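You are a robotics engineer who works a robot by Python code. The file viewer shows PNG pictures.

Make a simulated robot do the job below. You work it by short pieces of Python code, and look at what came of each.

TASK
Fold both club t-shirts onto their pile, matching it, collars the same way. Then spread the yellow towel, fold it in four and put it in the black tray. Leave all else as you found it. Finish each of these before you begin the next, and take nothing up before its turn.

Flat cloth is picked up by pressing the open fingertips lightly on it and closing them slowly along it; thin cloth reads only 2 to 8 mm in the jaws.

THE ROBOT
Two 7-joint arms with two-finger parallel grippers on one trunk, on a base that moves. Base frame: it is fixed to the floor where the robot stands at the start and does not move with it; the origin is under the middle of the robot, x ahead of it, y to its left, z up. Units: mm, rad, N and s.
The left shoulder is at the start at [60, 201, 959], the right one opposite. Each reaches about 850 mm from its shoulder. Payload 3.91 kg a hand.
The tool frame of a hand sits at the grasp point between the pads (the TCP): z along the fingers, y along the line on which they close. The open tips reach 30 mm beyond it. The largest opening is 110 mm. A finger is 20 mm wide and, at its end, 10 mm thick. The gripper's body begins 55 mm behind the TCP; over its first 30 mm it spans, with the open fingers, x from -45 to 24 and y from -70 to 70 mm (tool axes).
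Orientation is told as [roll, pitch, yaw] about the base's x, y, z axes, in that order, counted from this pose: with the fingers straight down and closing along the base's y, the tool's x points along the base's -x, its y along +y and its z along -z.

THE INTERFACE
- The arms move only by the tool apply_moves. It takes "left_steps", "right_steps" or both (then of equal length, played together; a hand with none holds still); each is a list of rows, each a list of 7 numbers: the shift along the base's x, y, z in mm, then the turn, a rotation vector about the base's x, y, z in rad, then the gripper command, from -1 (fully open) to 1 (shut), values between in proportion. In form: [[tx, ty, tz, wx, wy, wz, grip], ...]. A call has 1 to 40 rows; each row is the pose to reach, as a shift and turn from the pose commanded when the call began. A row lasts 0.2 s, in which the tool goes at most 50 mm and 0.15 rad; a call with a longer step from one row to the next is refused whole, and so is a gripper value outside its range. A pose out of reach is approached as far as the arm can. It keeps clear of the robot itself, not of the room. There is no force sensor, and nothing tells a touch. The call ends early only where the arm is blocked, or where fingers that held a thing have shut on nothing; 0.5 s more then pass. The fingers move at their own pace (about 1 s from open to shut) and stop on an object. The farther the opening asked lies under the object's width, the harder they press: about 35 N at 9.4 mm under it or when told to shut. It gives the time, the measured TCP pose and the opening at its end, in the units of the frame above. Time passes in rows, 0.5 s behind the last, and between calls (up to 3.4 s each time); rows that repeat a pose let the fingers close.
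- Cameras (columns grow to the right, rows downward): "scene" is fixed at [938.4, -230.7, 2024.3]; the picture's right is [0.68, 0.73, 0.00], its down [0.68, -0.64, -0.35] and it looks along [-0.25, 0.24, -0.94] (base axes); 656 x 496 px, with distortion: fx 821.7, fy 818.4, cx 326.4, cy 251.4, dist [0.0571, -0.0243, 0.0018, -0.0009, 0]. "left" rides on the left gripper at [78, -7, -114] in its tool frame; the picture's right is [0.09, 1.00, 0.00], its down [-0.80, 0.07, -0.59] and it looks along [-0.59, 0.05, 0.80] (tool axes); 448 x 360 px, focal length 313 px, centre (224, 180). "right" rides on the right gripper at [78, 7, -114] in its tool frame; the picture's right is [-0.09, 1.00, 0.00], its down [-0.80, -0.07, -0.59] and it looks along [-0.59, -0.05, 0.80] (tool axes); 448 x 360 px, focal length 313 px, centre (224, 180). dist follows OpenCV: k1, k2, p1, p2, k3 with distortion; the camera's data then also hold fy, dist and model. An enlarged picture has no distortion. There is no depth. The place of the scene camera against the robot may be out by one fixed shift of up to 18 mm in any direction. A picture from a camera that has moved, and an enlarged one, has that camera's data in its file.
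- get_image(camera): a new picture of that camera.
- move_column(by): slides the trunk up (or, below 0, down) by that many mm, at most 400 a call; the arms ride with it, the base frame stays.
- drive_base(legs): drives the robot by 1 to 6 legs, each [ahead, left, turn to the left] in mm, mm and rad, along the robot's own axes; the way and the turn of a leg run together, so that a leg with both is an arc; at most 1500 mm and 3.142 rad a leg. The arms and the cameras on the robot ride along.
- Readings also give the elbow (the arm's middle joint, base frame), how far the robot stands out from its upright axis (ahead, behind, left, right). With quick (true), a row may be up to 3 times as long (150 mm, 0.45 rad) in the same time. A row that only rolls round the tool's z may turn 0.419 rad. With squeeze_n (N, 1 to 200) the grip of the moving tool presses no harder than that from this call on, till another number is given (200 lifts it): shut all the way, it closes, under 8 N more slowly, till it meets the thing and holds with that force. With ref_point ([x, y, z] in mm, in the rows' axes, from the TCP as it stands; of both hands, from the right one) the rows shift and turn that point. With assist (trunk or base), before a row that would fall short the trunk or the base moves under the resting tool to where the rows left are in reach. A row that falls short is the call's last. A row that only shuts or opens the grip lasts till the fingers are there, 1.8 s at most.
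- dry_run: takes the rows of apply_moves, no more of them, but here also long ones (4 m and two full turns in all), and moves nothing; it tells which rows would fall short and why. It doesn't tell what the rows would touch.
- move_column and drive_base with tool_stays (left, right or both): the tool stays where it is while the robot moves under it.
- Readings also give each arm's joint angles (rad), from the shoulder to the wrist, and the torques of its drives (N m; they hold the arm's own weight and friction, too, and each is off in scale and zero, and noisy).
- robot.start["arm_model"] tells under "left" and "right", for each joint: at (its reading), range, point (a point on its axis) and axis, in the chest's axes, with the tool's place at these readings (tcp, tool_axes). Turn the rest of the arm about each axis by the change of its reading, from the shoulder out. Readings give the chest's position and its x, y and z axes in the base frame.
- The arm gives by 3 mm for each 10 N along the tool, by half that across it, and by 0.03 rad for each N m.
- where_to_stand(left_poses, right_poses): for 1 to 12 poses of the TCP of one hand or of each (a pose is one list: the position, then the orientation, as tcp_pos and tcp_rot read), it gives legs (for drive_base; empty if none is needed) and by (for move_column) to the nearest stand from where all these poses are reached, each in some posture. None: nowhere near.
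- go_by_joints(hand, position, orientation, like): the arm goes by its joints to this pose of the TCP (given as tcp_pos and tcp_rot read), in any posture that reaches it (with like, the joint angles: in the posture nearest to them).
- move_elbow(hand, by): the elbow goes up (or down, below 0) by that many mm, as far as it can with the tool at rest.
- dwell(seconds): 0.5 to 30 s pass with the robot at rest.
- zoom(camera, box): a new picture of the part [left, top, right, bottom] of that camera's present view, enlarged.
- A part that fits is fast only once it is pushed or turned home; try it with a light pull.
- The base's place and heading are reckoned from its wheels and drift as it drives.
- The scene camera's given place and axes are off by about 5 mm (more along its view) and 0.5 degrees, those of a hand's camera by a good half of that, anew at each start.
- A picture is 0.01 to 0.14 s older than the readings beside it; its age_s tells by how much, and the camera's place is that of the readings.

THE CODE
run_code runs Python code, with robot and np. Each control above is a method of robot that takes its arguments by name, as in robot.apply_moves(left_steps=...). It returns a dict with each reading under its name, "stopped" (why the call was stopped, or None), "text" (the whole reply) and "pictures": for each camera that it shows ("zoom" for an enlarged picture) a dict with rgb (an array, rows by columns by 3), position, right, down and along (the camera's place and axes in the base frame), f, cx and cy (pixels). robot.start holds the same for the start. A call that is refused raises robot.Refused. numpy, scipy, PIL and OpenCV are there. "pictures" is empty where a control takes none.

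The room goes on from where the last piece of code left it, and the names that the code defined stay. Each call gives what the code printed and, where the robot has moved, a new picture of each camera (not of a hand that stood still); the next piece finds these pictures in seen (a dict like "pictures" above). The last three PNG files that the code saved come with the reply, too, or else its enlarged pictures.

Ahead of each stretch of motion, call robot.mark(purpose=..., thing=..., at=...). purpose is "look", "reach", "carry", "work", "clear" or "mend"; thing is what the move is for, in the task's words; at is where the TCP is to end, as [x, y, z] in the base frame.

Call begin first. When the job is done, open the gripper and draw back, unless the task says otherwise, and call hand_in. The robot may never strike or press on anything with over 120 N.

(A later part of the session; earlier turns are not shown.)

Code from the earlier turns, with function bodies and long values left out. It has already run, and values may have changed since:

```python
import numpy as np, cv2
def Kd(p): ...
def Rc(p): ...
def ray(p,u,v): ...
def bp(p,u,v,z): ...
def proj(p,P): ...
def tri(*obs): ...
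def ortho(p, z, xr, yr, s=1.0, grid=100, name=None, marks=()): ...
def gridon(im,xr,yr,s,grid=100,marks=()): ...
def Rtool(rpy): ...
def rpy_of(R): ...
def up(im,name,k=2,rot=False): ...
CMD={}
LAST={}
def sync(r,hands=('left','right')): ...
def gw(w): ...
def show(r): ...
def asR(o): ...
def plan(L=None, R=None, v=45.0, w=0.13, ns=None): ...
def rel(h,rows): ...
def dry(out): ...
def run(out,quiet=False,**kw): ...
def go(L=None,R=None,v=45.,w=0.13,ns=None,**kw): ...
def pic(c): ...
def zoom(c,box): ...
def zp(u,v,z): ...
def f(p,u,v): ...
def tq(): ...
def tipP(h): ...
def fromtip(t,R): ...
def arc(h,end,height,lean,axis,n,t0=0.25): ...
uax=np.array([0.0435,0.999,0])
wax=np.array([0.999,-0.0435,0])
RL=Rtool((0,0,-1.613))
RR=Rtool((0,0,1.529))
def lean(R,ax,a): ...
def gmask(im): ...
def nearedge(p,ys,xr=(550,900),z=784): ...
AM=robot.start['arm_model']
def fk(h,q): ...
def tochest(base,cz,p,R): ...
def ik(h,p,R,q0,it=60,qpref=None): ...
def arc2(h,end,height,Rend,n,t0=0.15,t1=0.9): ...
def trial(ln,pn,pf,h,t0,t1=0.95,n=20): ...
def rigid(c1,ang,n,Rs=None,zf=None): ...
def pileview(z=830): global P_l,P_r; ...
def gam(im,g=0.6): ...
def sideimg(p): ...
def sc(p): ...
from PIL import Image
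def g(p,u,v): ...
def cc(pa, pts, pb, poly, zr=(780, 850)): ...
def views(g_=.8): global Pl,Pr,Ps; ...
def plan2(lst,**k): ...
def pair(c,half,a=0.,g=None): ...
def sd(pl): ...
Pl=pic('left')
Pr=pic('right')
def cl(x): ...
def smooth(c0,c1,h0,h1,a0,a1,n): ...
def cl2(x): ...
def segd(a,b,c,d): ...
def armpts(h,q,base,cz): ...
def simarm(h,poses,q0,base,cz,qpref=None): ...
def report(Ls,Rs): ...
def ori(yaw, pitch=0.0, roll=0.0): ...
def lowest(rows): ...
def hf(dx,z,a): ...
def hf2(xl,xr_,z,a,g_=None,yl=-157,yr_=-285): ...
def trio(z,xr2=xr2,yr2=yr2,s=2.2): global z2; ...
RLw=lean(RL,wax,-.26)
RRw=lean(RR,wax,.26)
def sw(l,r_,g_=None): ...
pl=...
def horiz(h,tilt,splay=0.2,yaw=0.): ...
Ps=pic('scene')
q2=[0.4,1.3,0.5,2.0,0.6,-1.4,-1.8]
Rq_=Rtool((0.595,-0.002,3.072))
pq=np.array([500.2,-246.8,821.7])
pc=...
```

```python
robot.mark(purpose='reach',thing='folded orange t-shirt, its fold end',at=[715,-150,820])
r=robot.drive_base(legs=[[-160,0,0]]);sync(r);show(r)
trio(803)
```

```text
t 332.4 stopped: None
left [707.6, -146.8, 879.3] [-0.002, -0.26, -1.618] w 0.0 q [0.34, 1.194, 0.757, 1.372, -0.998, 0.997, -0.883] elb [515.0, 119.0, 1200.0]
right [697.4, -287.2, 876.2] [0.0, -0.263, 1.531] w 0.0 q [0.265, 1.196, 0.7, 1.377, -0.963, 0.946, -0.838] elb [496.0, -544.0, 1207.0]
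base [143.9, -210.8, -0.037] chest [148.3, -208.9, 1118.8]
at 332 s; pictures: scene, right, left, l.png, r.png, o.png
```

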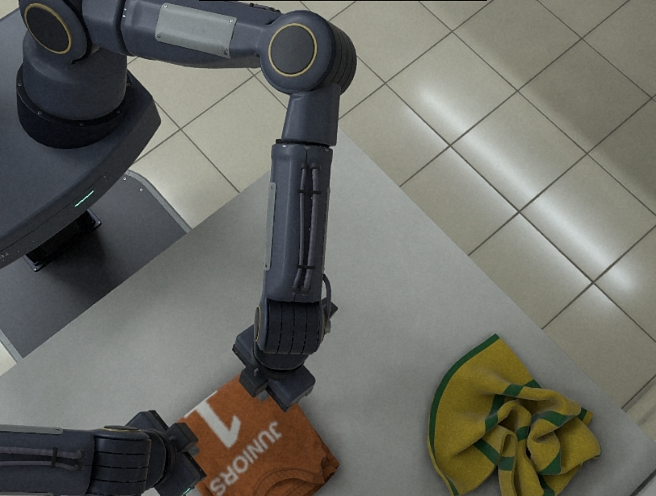

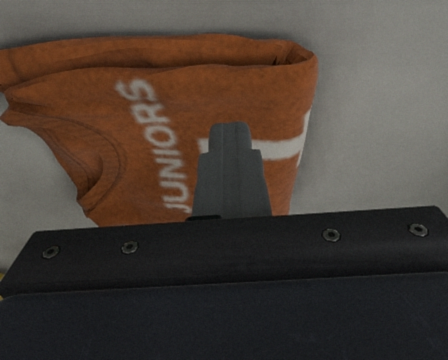

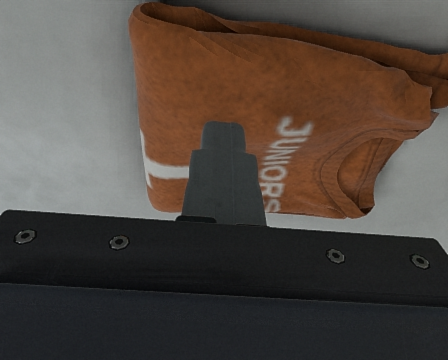

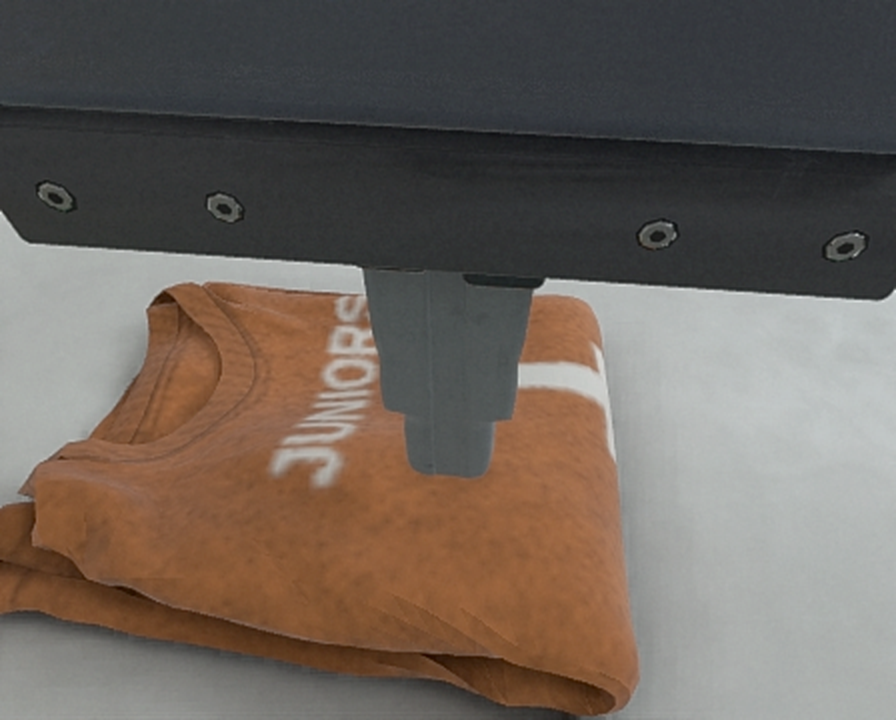

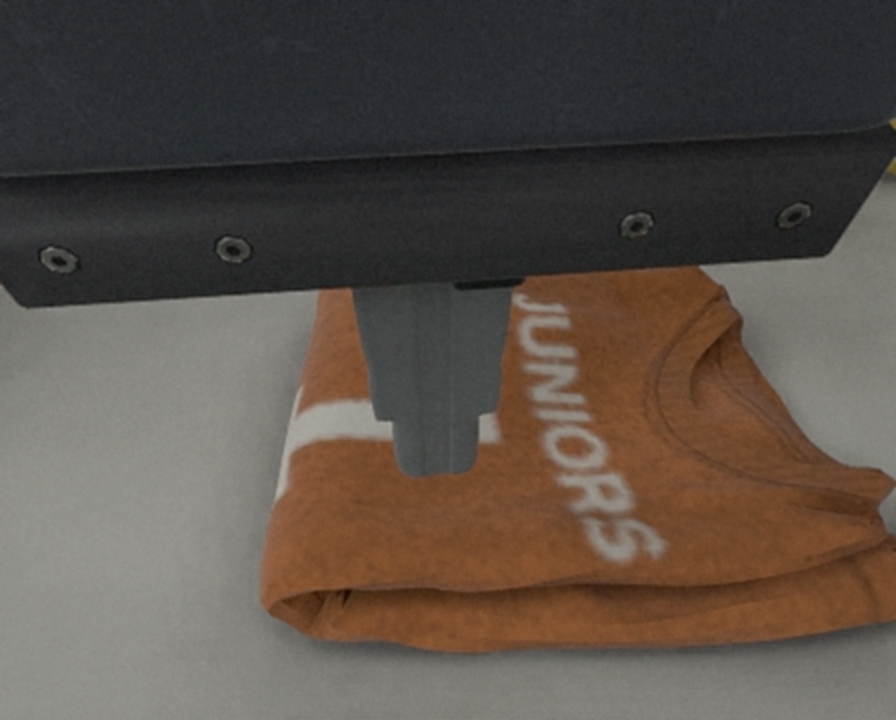

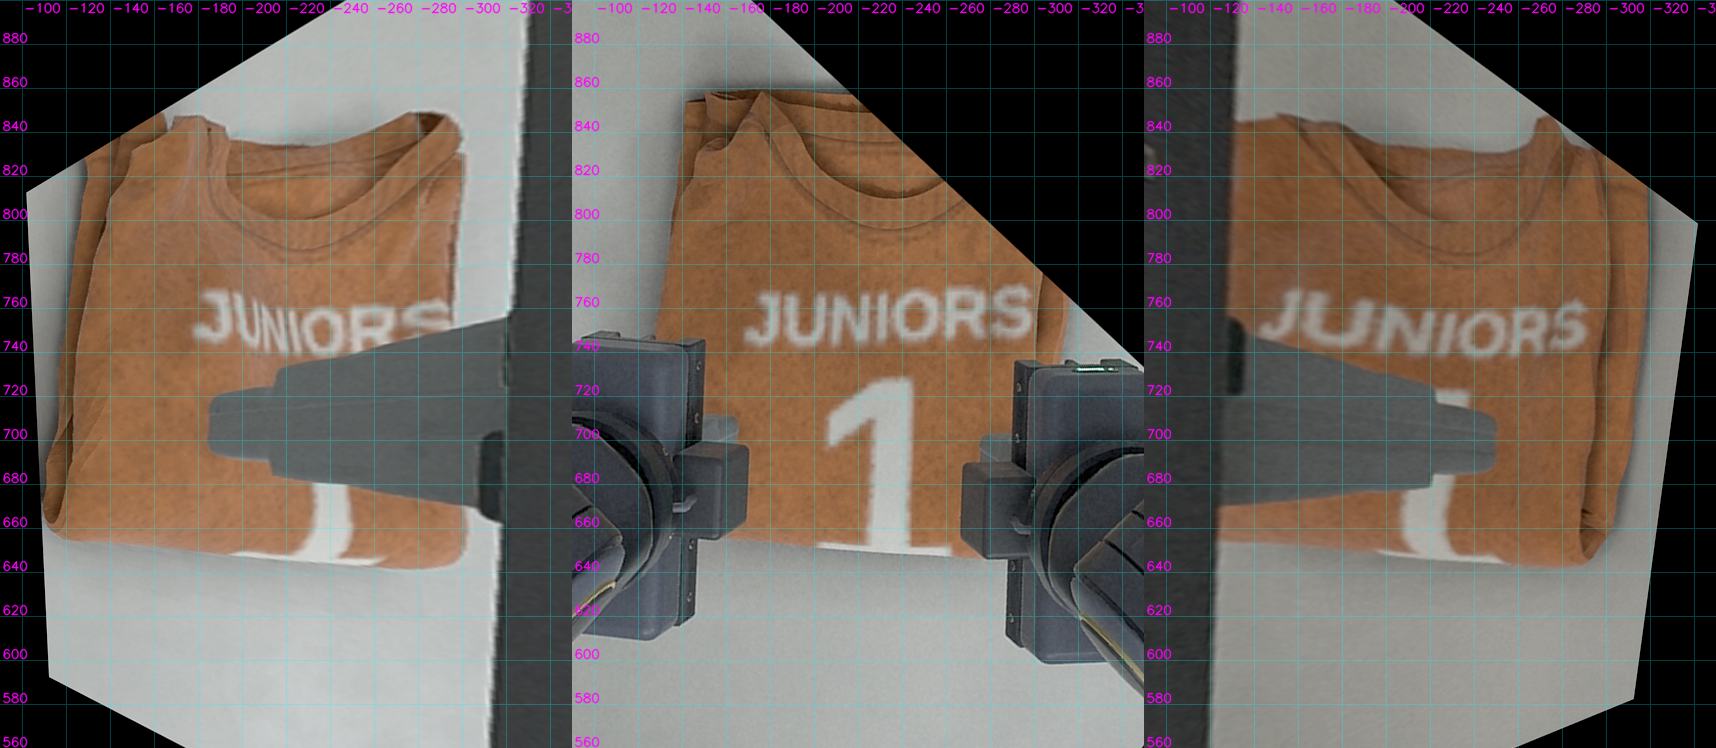

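```python
RLv=lean(RL,wax,-.16); RRv=lean(RR,wax,.16)
def pr(l,r_,g_=None): return (fromtip(l,RLv),RLv,g_),(fromtip(r_,RRv),RRv,g_)
pl=plan2([pr((724,-150,818),(716,-268,815)),pr((724,-150,792),(716,-268,790))],ns=[2,2])
if sd(pl): run(pl)
print(CMD['left'][0],CMD['right'][0]);tq()
views()
```

```text
4 rows OK
t 333.6 stopped: None
left [724.2, -145.4, 822.6] [0.003, -0.157, -1.613] w 0.0 q [0.264, 1.309, 0.646, 1.25, -1.068, 0.976, -0.867] elb [532.0, 87.0, 1172.0]
right [715.8, -272.4, 820.5] [-0.002, -0.164, 1.532] w 0.0 q [0.155, 1.337, 0.597, 1.218, -1.021, 0.946, -0.813] elb [519.0, -500.0, 1175.0]
base [143.8, -210.8, -0.037] chest [148.4, -208.9, 1118.9]
[ 724.20791035 -145.22523117  821.61685932] [ 715.79208965 -272.77476883  819.61685932]
tq [-5.84, -16.34, 4.03, -2.7, 0.04, -0.11, -0.05] [-6.6, -15.5, 3.25, -1.21, 0.19, -0.03, -0.04]
at 334 s; pictures: scene, right, left, l.png, r.png
```

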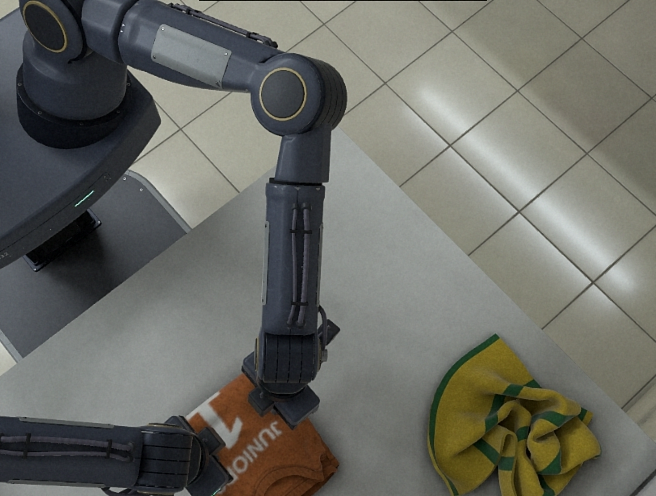

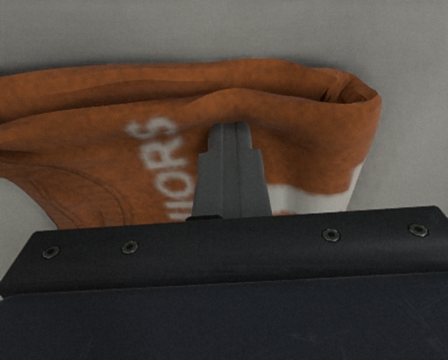

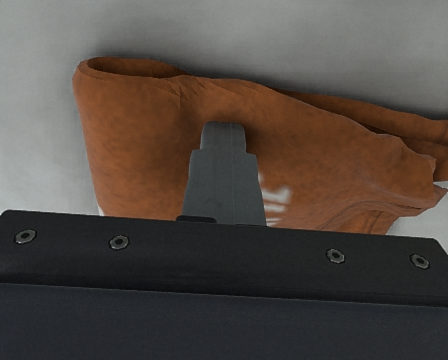

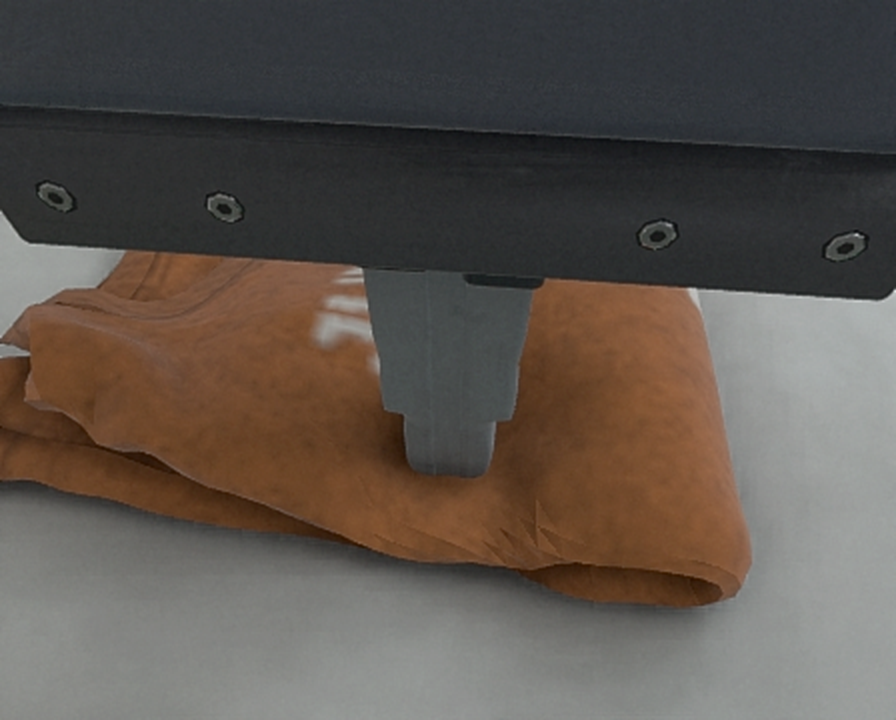

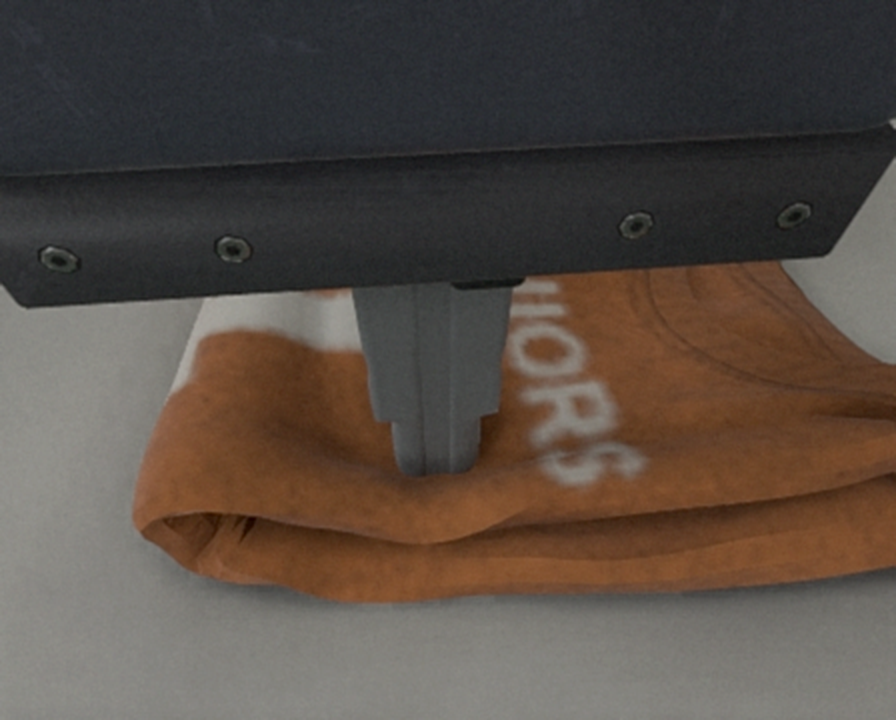

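```python
robot.mark(purpose='carry',thing='folded orange t-shirt, slide its fold end over the table edge',at=[426,-135,820])
go(L=[(fromtip((724,-150,790),RLv),RLv,None),(fromtip((724,-150,790),RLv)-[20,-.7,0],RLv,None)],R=[(fromtip((716,-268,788),RRv),RRv,None),(fromtip((716,-268,788),RRv)-[20,-.7,0],RRv,None)],ns=[1,3])
print(CMD['left'][0],CMD['right'][0]);tq()
trio(803)
```

```text
t 334.8 stopped: None
left [705.3, -144.7, 820.9] [0.005, -0.159, -1.613] w 0.0 q [0.276, 1.276, 0.627, 1.344, -1.086, 0.929, -0.812] elb [529.0, 94.0, 1181.0]
right [697.0, -272.6, 819.7] [-0.007, -0.164, 1.532] w 0.0 q [0.164, 1.3, 0.576, 1.316, -1.04, 0.895, -0.756] elb [515.0, -506.0, 1185.0]
base [143.9, -210.8, -0.037] chest [148.2, -208.9, 1118.8]
[ 704.20791035 -144.52523117  819.61685932] [ 695.79208965 -272.07476883  817.61685932]
tq [-5.73, -14.55, 3.93, -1.56, 0.3, 0.38, 0.0] [-5.43, -13.63, 2.64, -0.86, 0.32, 0.4, -0.06]
at 335 s; pictures: scene, right, left, l.png, r.png, o.png
```

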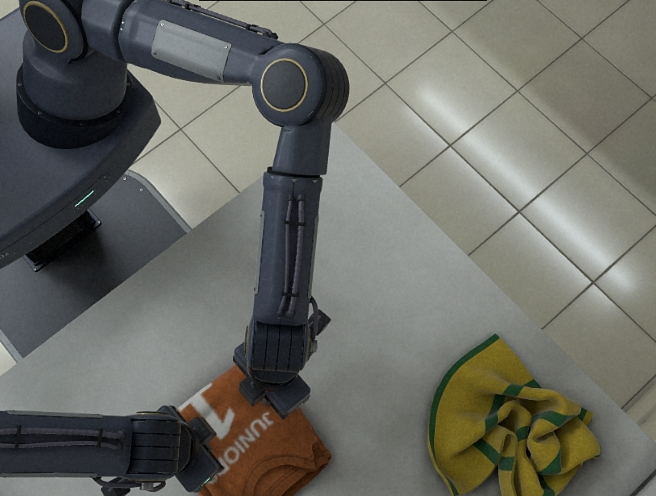

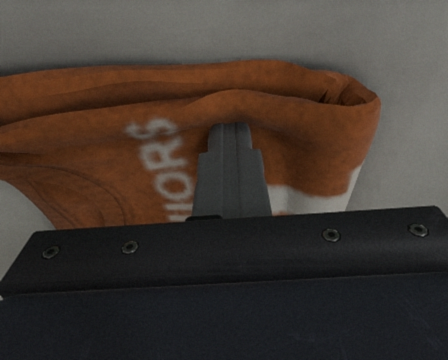

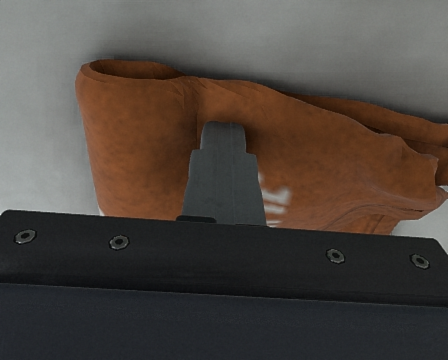

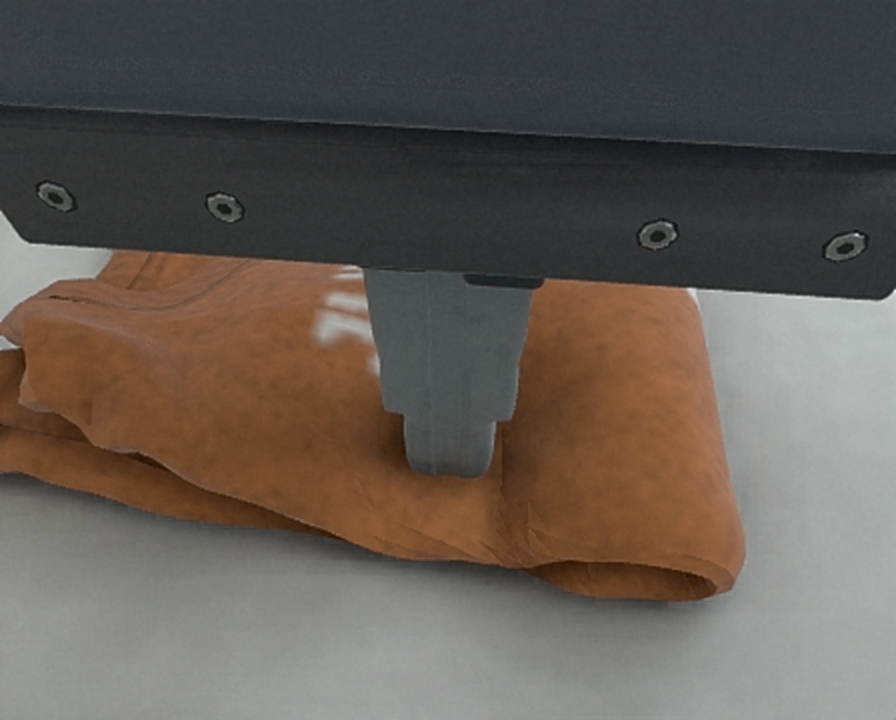

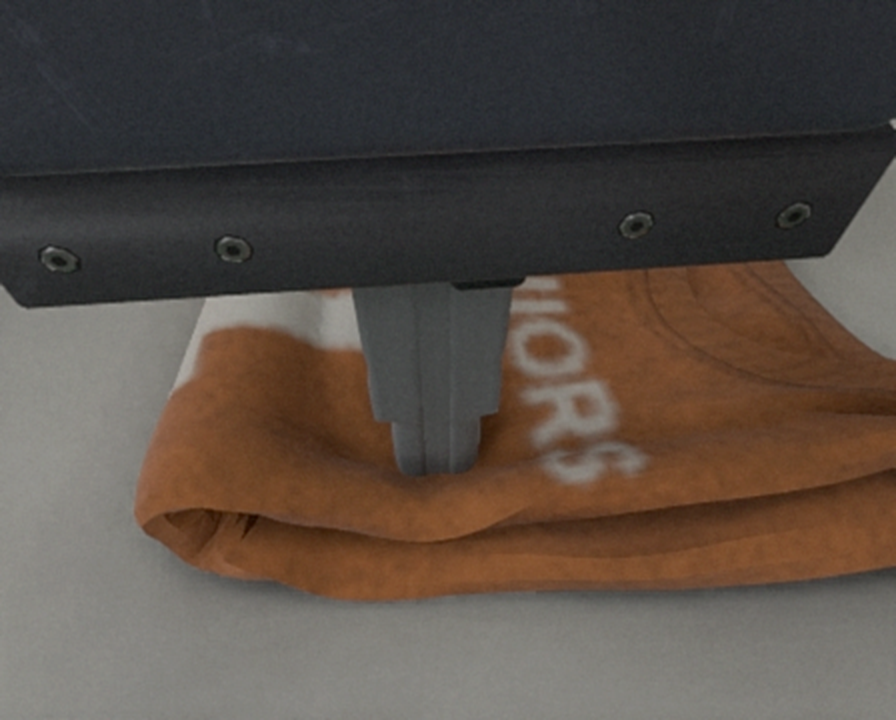

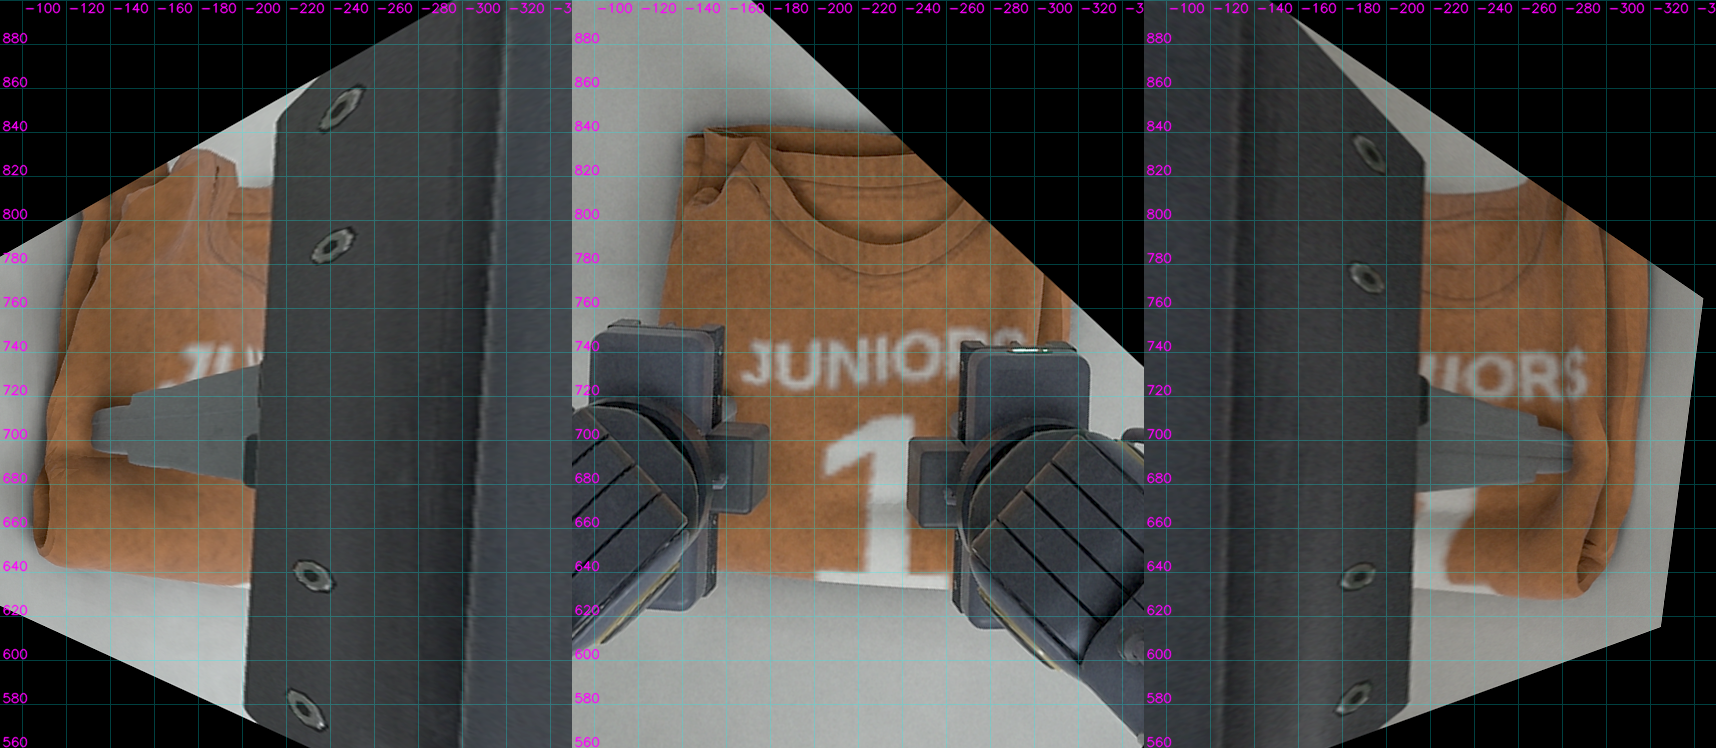

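```python
keep={h:CMD[h][0][2] for h in CMD}
r=robot.drive_base(legs=[[-277,0,0]]);sync(r);show(r);tq()
xr3,yr3=(320,620),(-330,-70)
views();z2=zoom('scene',[20,220,300,450])
a=ortho(Pl,795,xr3,yr3,2.2);b=ortho(Pr,795,xr3,yr3,2.2);c=ortho(sc(z2),795,xr3,yr3,2.2)
Image.fromarray(np.hstack([gridon(gam(i,.7),xr3,yr3,2.2,20) for i in (a,c,b)])).save('o.png')
```

```text
t 337.1 stopped: None
left [428.4, -136.6, 820.9] [0.002, -0.157, -1.613] w 0.0 q [0.274, 1.278, 0.627, 1.342, -1.084, 0.932, -0.812] elb [253.0, 102.0, 1181.0]
right [420.7, -263.8, 819.5] [-0.004, -0.164, 1.531] w 0.0 q [0.164, 1.304, 0.578, 1.311, -1.038, 0.901, -0.757] elb [239.0, -497.0, 1185.0]
base [-128.3, -198.4, -0.04] chest [-128.1, -199.6, 1118.8]
tq [-6.48, -15.94, 4.15, -1.58, -0.02, -0.1, 0.1] [-5.91, -14.18, 2.74, -1.09, 0.09, -0.1, -0.03]
at 338 s; pictures: scene, right, left, l.png, r.png, o.png
```

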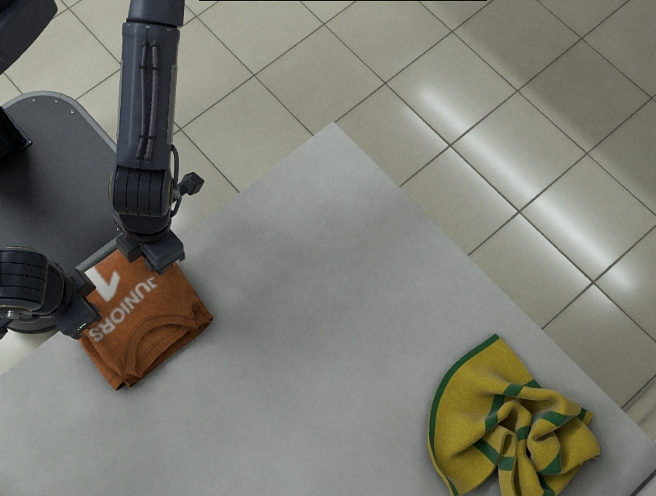

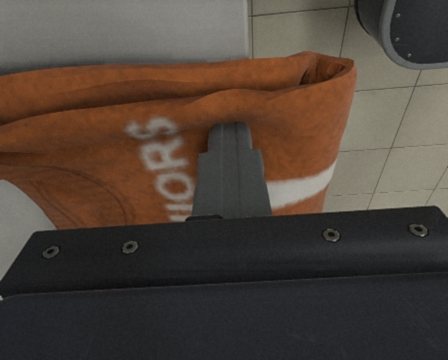

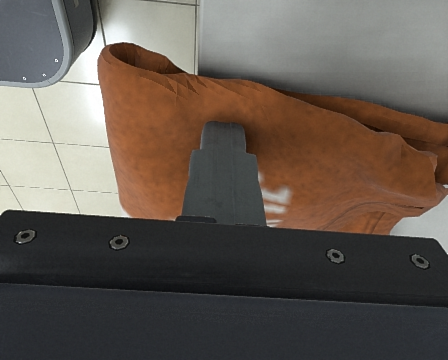

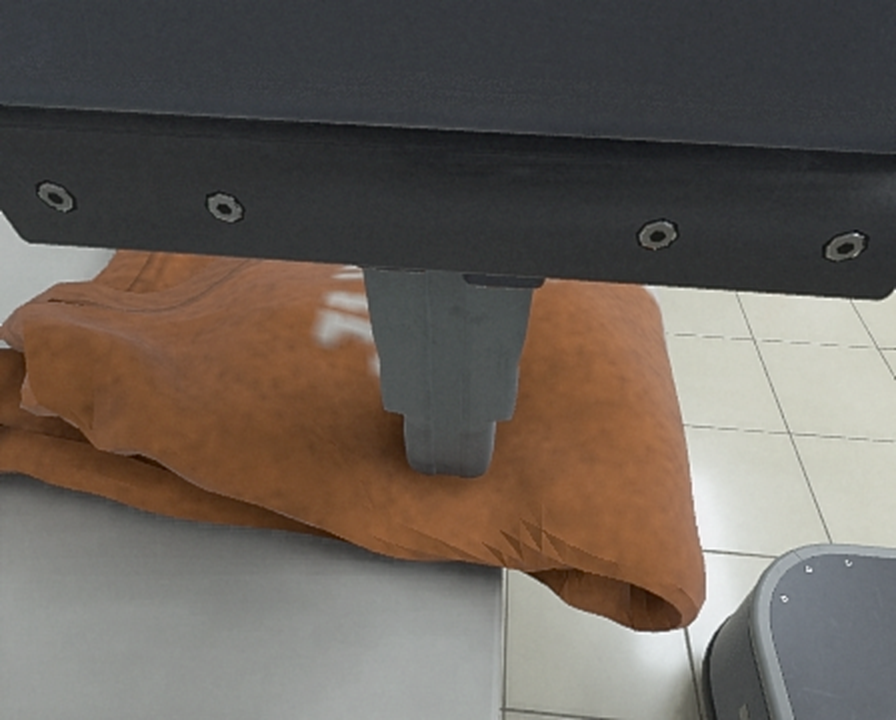

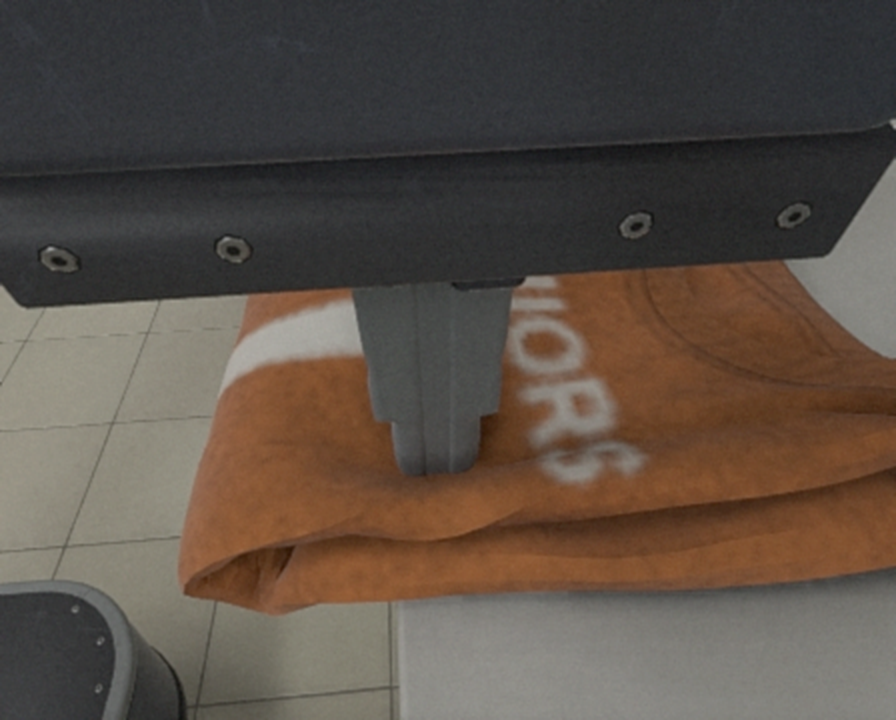

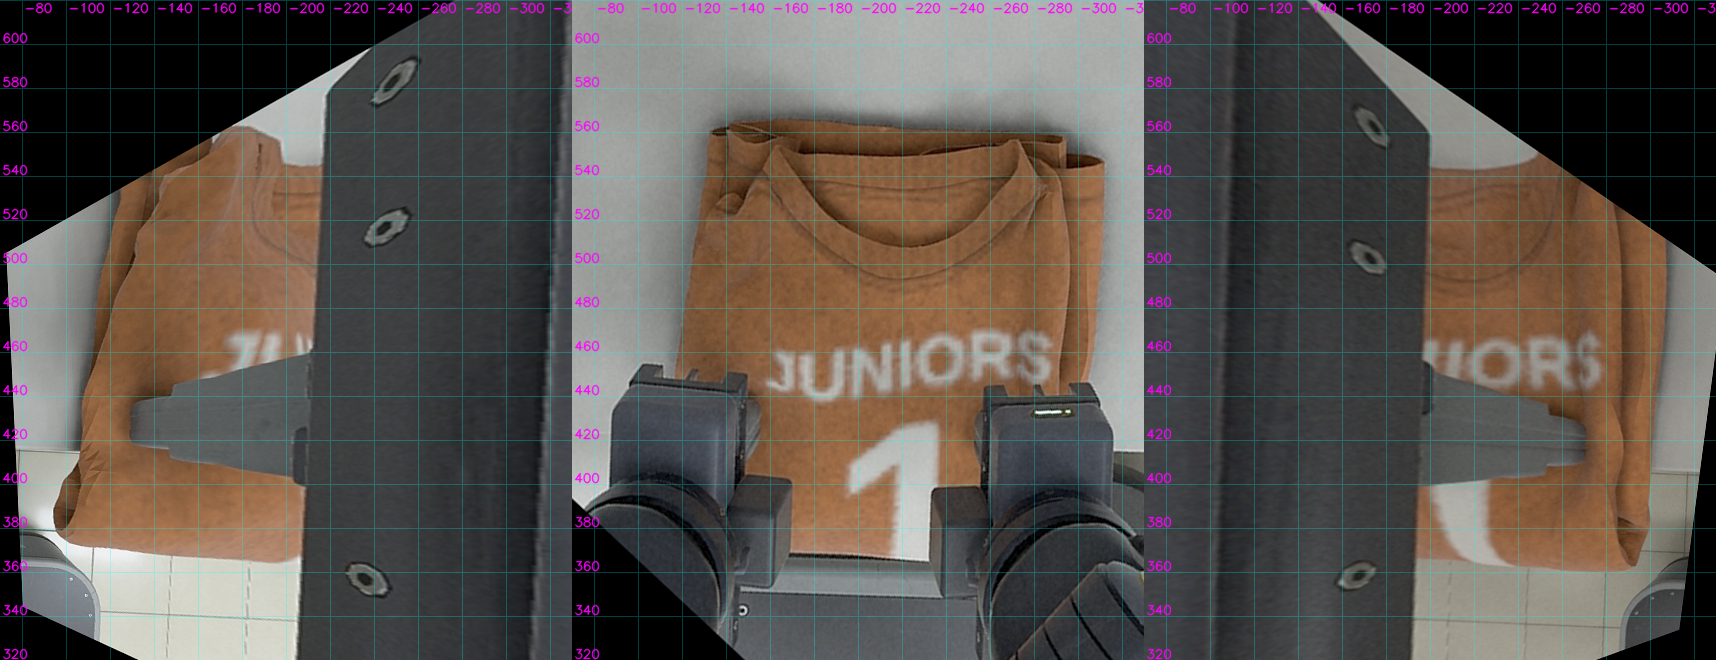

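```python
a=ortho(Pl,0,(-900,700),(-1600,400),0.5,200,'o.png')
print(Pl['position'])
for c in ('left','right'):
    p=robot.start['pictures'][c]; print(c,p['position'],p['along'])
Image.fromarray(np.hstack([robot.start['pictures'][c]['rgb'] for c in('left','right')])).save('a.png')
Image.fromarray(robot.start['pictures']['scene']['rgb']).save('b.png')
```

```text
[425.3 -41.9 920.1]
left [ 414.4  218.6 1138. ] [ 0.5918  0.0517 -0.8045]
right [ 284.7  -99.7 1076.5] [ 0.5922 -0.0526 -0.8041]
at 338 s; pictures: o.png, a.png, b.png
```

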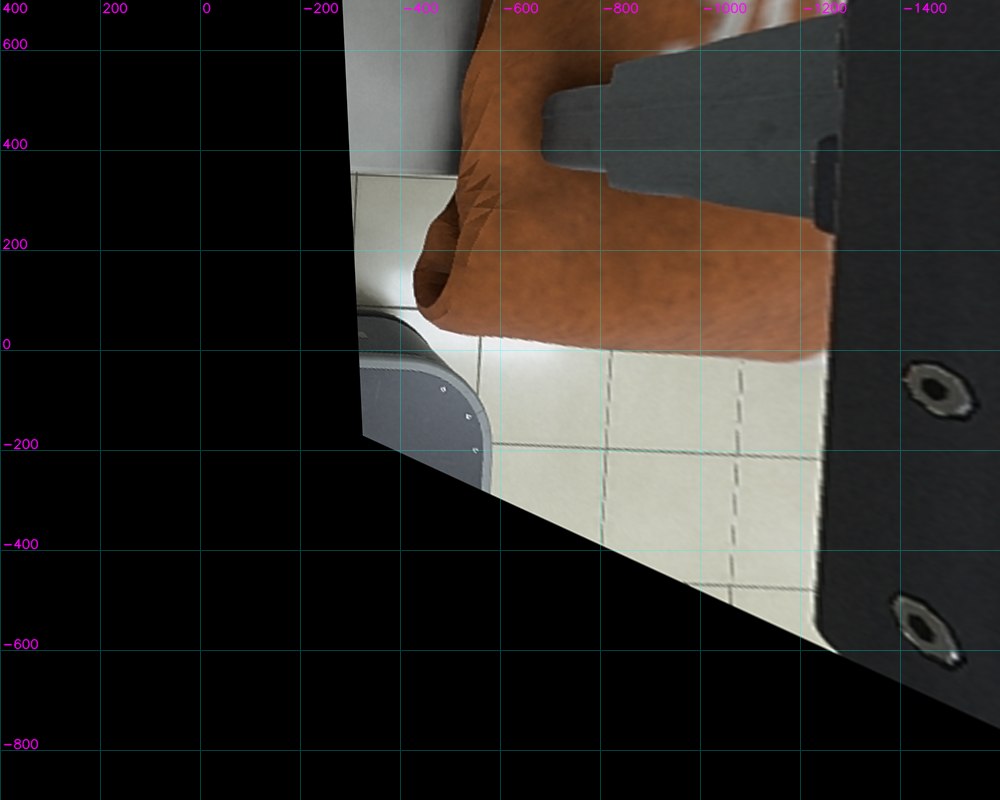

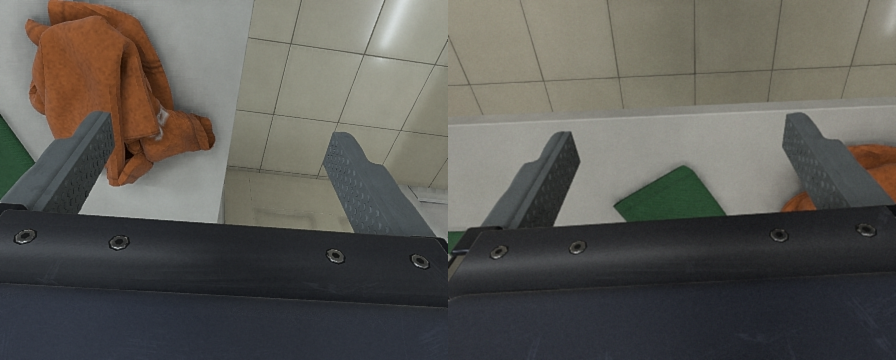

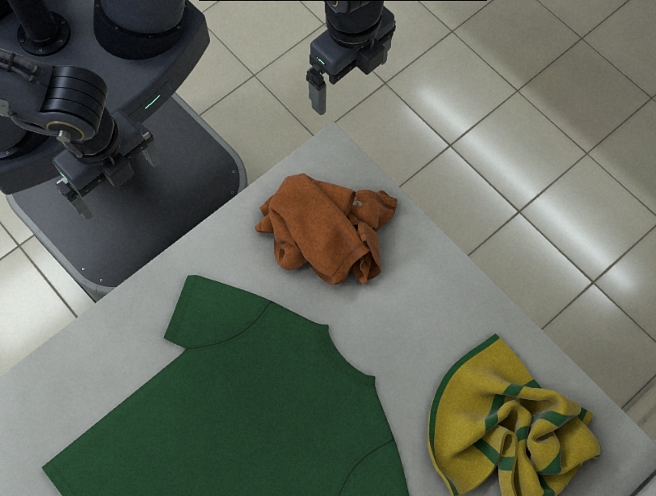

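```python
robot.mark(purpose='reach',thing='folded orange t-shirt, overhanging fold end',at=[375,-143,790])
tl,tr=tipP('left'),tipP('right')
pl=plan2([pr(tl+[0,0,45],tr+[0,0,45]),pr((420,-85,900),(412,-315,900),gw(70))],ns=[2,4])
if sd(pl): run(pl,quiet=True)
r=robot.drive_base(legs=[[-90,0,0]]);sync(r);show(r)
b_=LAST['robot x, y, heading'];TG={}
for h,s in(('left',1),('right',-1)):
    R=horiz(h,.3,.25);t=np.array([312+4*s,-196+90*s,870.])
    o=simarm(h,[(fromtip(t,R),R)],q2,b_,1118,qpref=[0.25,1.35,0.3,2.0,0.1,-1.4,-2.0])[0];TG[h]=(fromtip(t,R),R,o[0]);print(o[0].round(2),o[1],np.round(o[3]).tolist())
    q0=np.array(LAST[h+'_joint angles'])
    for s_ in np.linspace(0,1,7):
        P=armpts(h,q0+(o[0]-q0)*s_,b_,1118);d=P[3]-P[2];print('  ',(P[3]+30*d/np.linalg.norm(d)).round(0),P[2].round(0))
views()
```

```text
6 rows OK
t 341.1 stopped: None
left [330.2, -77.6, 930.0] [0.003, -0.157, -1.614] w 70.2 q [0.389, 1.011, 0.75, 1.468, -0.96, 1.082, -0.904] elb [120.0, 155.0, 1251.0]
right [321.6, -317.0, 930.1] [-0.002, -0.162, 1.529] w 70.2 q [0.272, 1.031, 0.693, 1.442, -0.922, 1.056, -0.846] elb [105.0, -544.0, 1256.0]
base [-217.2, -195.9, -0.043] chest [-217.6, -196.1, 1119.0]
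[ 0.24  1.19  0.12  2.15 -0.27 -1.37 -2.1 ] 4.663672564624317e-13 [[-147.0, 3.0, 1118.0], [162.0, 102.0, 1210.0], [101.0, -41.0, 940.0], [289.0, -98.0, 879.0]]
   [333. -83. 901.] [ 333.  -46. 1134.]
   [ 329. -152.  870.] [ 305.  -59. 1085.]
   [ 324. -200.  856.] [ 271.  -65. 1041.]
   [ 324. -220.  852.] [ 232.  -66. 1003.]
   [ 326. -209.  852.] [189. -62. 973.]
   [ 326. -168.  856.] [145. -53. 952.]
   [ 316. -106.  870.] [101. -41. 940.]
[ 0.14  1.26  0.18  2.13 -0.14 -1.41 -2.15] 1.8906312527136138e-13 [[-164.0, -400.0, 1118.0], [150.0, -492.0, 1200.0], [88.0, -332.0, 939.0], [280.0, -292.0, 879.0]]
   [ 325. -313.  902.] [ 321. -351. 1134.]
   [ 321. -237.  874.] [ 293. -335. 1086.]
   [ 319. -185.  864.] [ 259. -325. 1043.]
   [ 321. -164.  861.] [ 220. -320. 1006.]
   [ 325. -177.  861.] [ 178. -319.  976.]
   [ 323. -221.  861.] [ 133. -324.  953.]
   [ 308. -286.  870.] [  88. -332.  939.]
at 341 s; pictures: scene, right, left, l.png, r.png
```

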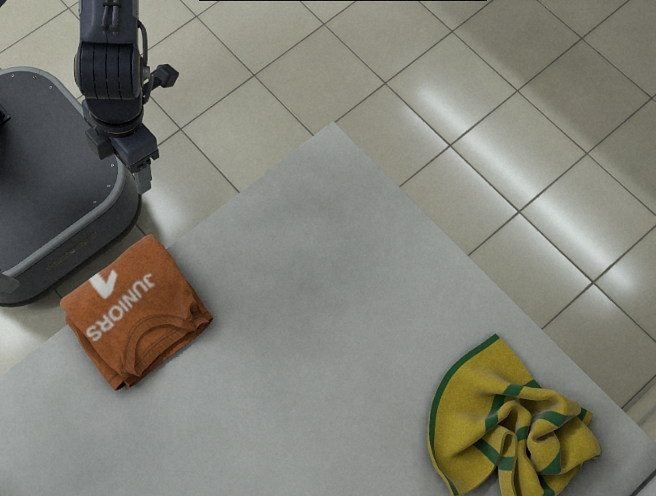

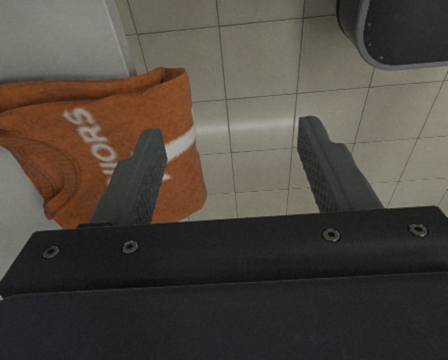

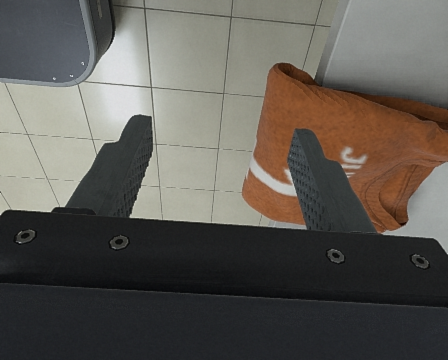

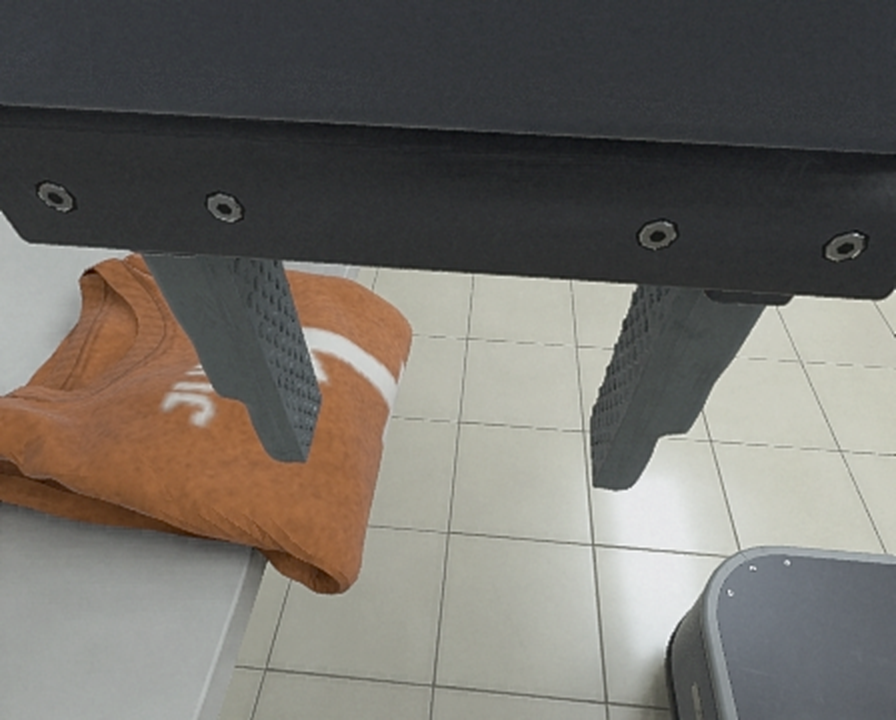

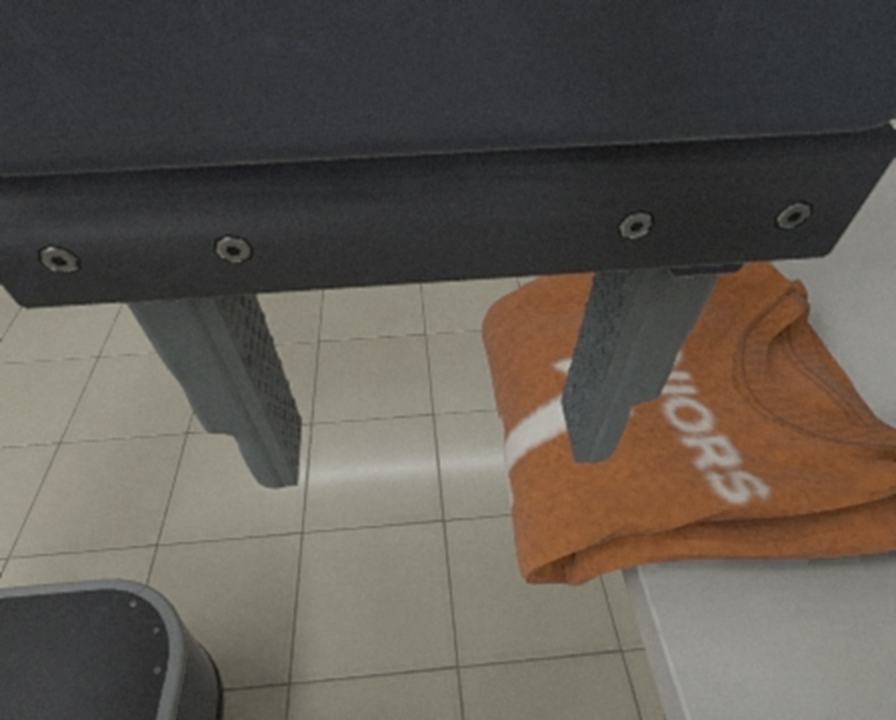

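```python
for h,t in(('left',(314,-70,865.)),('right',(304,-285,865.))):
    R=horiz(h,.3,.25);p=fromtip(t,R)
    o=simarm(h,[(p,R)],TG[h][2],b_,1118,qpref=[0.25,1.35,0.3,2.0,0.1,-1.4,-2.0])[0]
    try:
        r=robot.go_by_joints(hand=h,position=list(map(float,p)),orientation=list(map(float,rpy_of(R))),like=list(map(float,o[0]))); show(r); CMD[h]=(p,R)
        if r.get('stopped'): sync(r,[h]); break
    except robot.Refused as e: print(e);break
views()
z2=zoom('scene',[20,220,300,450]);ortho(sc(z2),795,xr3,yr3,3,20,'o.png');
```

```text
t 344.7 stopped: None
left [286.6, -62.1, 873.9] [1.272, -0.005, -1.862] w 70.2 q [0.295, 1.157, 0.038, 2.152, -0.379, -1.349, -2.032] elb [149.0, 121.0, 1215.0]
right [321.9, -317.0, 929.7] [-0.002, -0.162, 1.529] w 70.2 q [0.271, 1.031, 0.693, 1.44, -0.922, 1.056, -0.846] elb [105.0, -544.0, 1255.0]
base [-217.3, -195.8, -0.043] chest [-217.6, -196.2, 1118.7]
t 348.5 stopped: None
left [286.7, -62.1, 873.9] [1.272, -0.005, -1.862] w 70.2 q [0.295, 1.159, 0.038, 2.152, -0.379, -1.347, -2.032] elb [149.0, 121.0, 1216.0]
right [276.7, -291.0, 874.3] [-1.272, 0.002, 1.78] w 70.2 q [0.159, 1.276, 0.187, 2.119, -0.154, -1.417, -2.166] elb [147.0, -495.0, 1194.0]
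base [-217.3, -195.8, -0.043] chest [-217.8, -196.0, 1119.1]
at 348 s; pictures: scene, right, left, l.png, r.png, o.png
```

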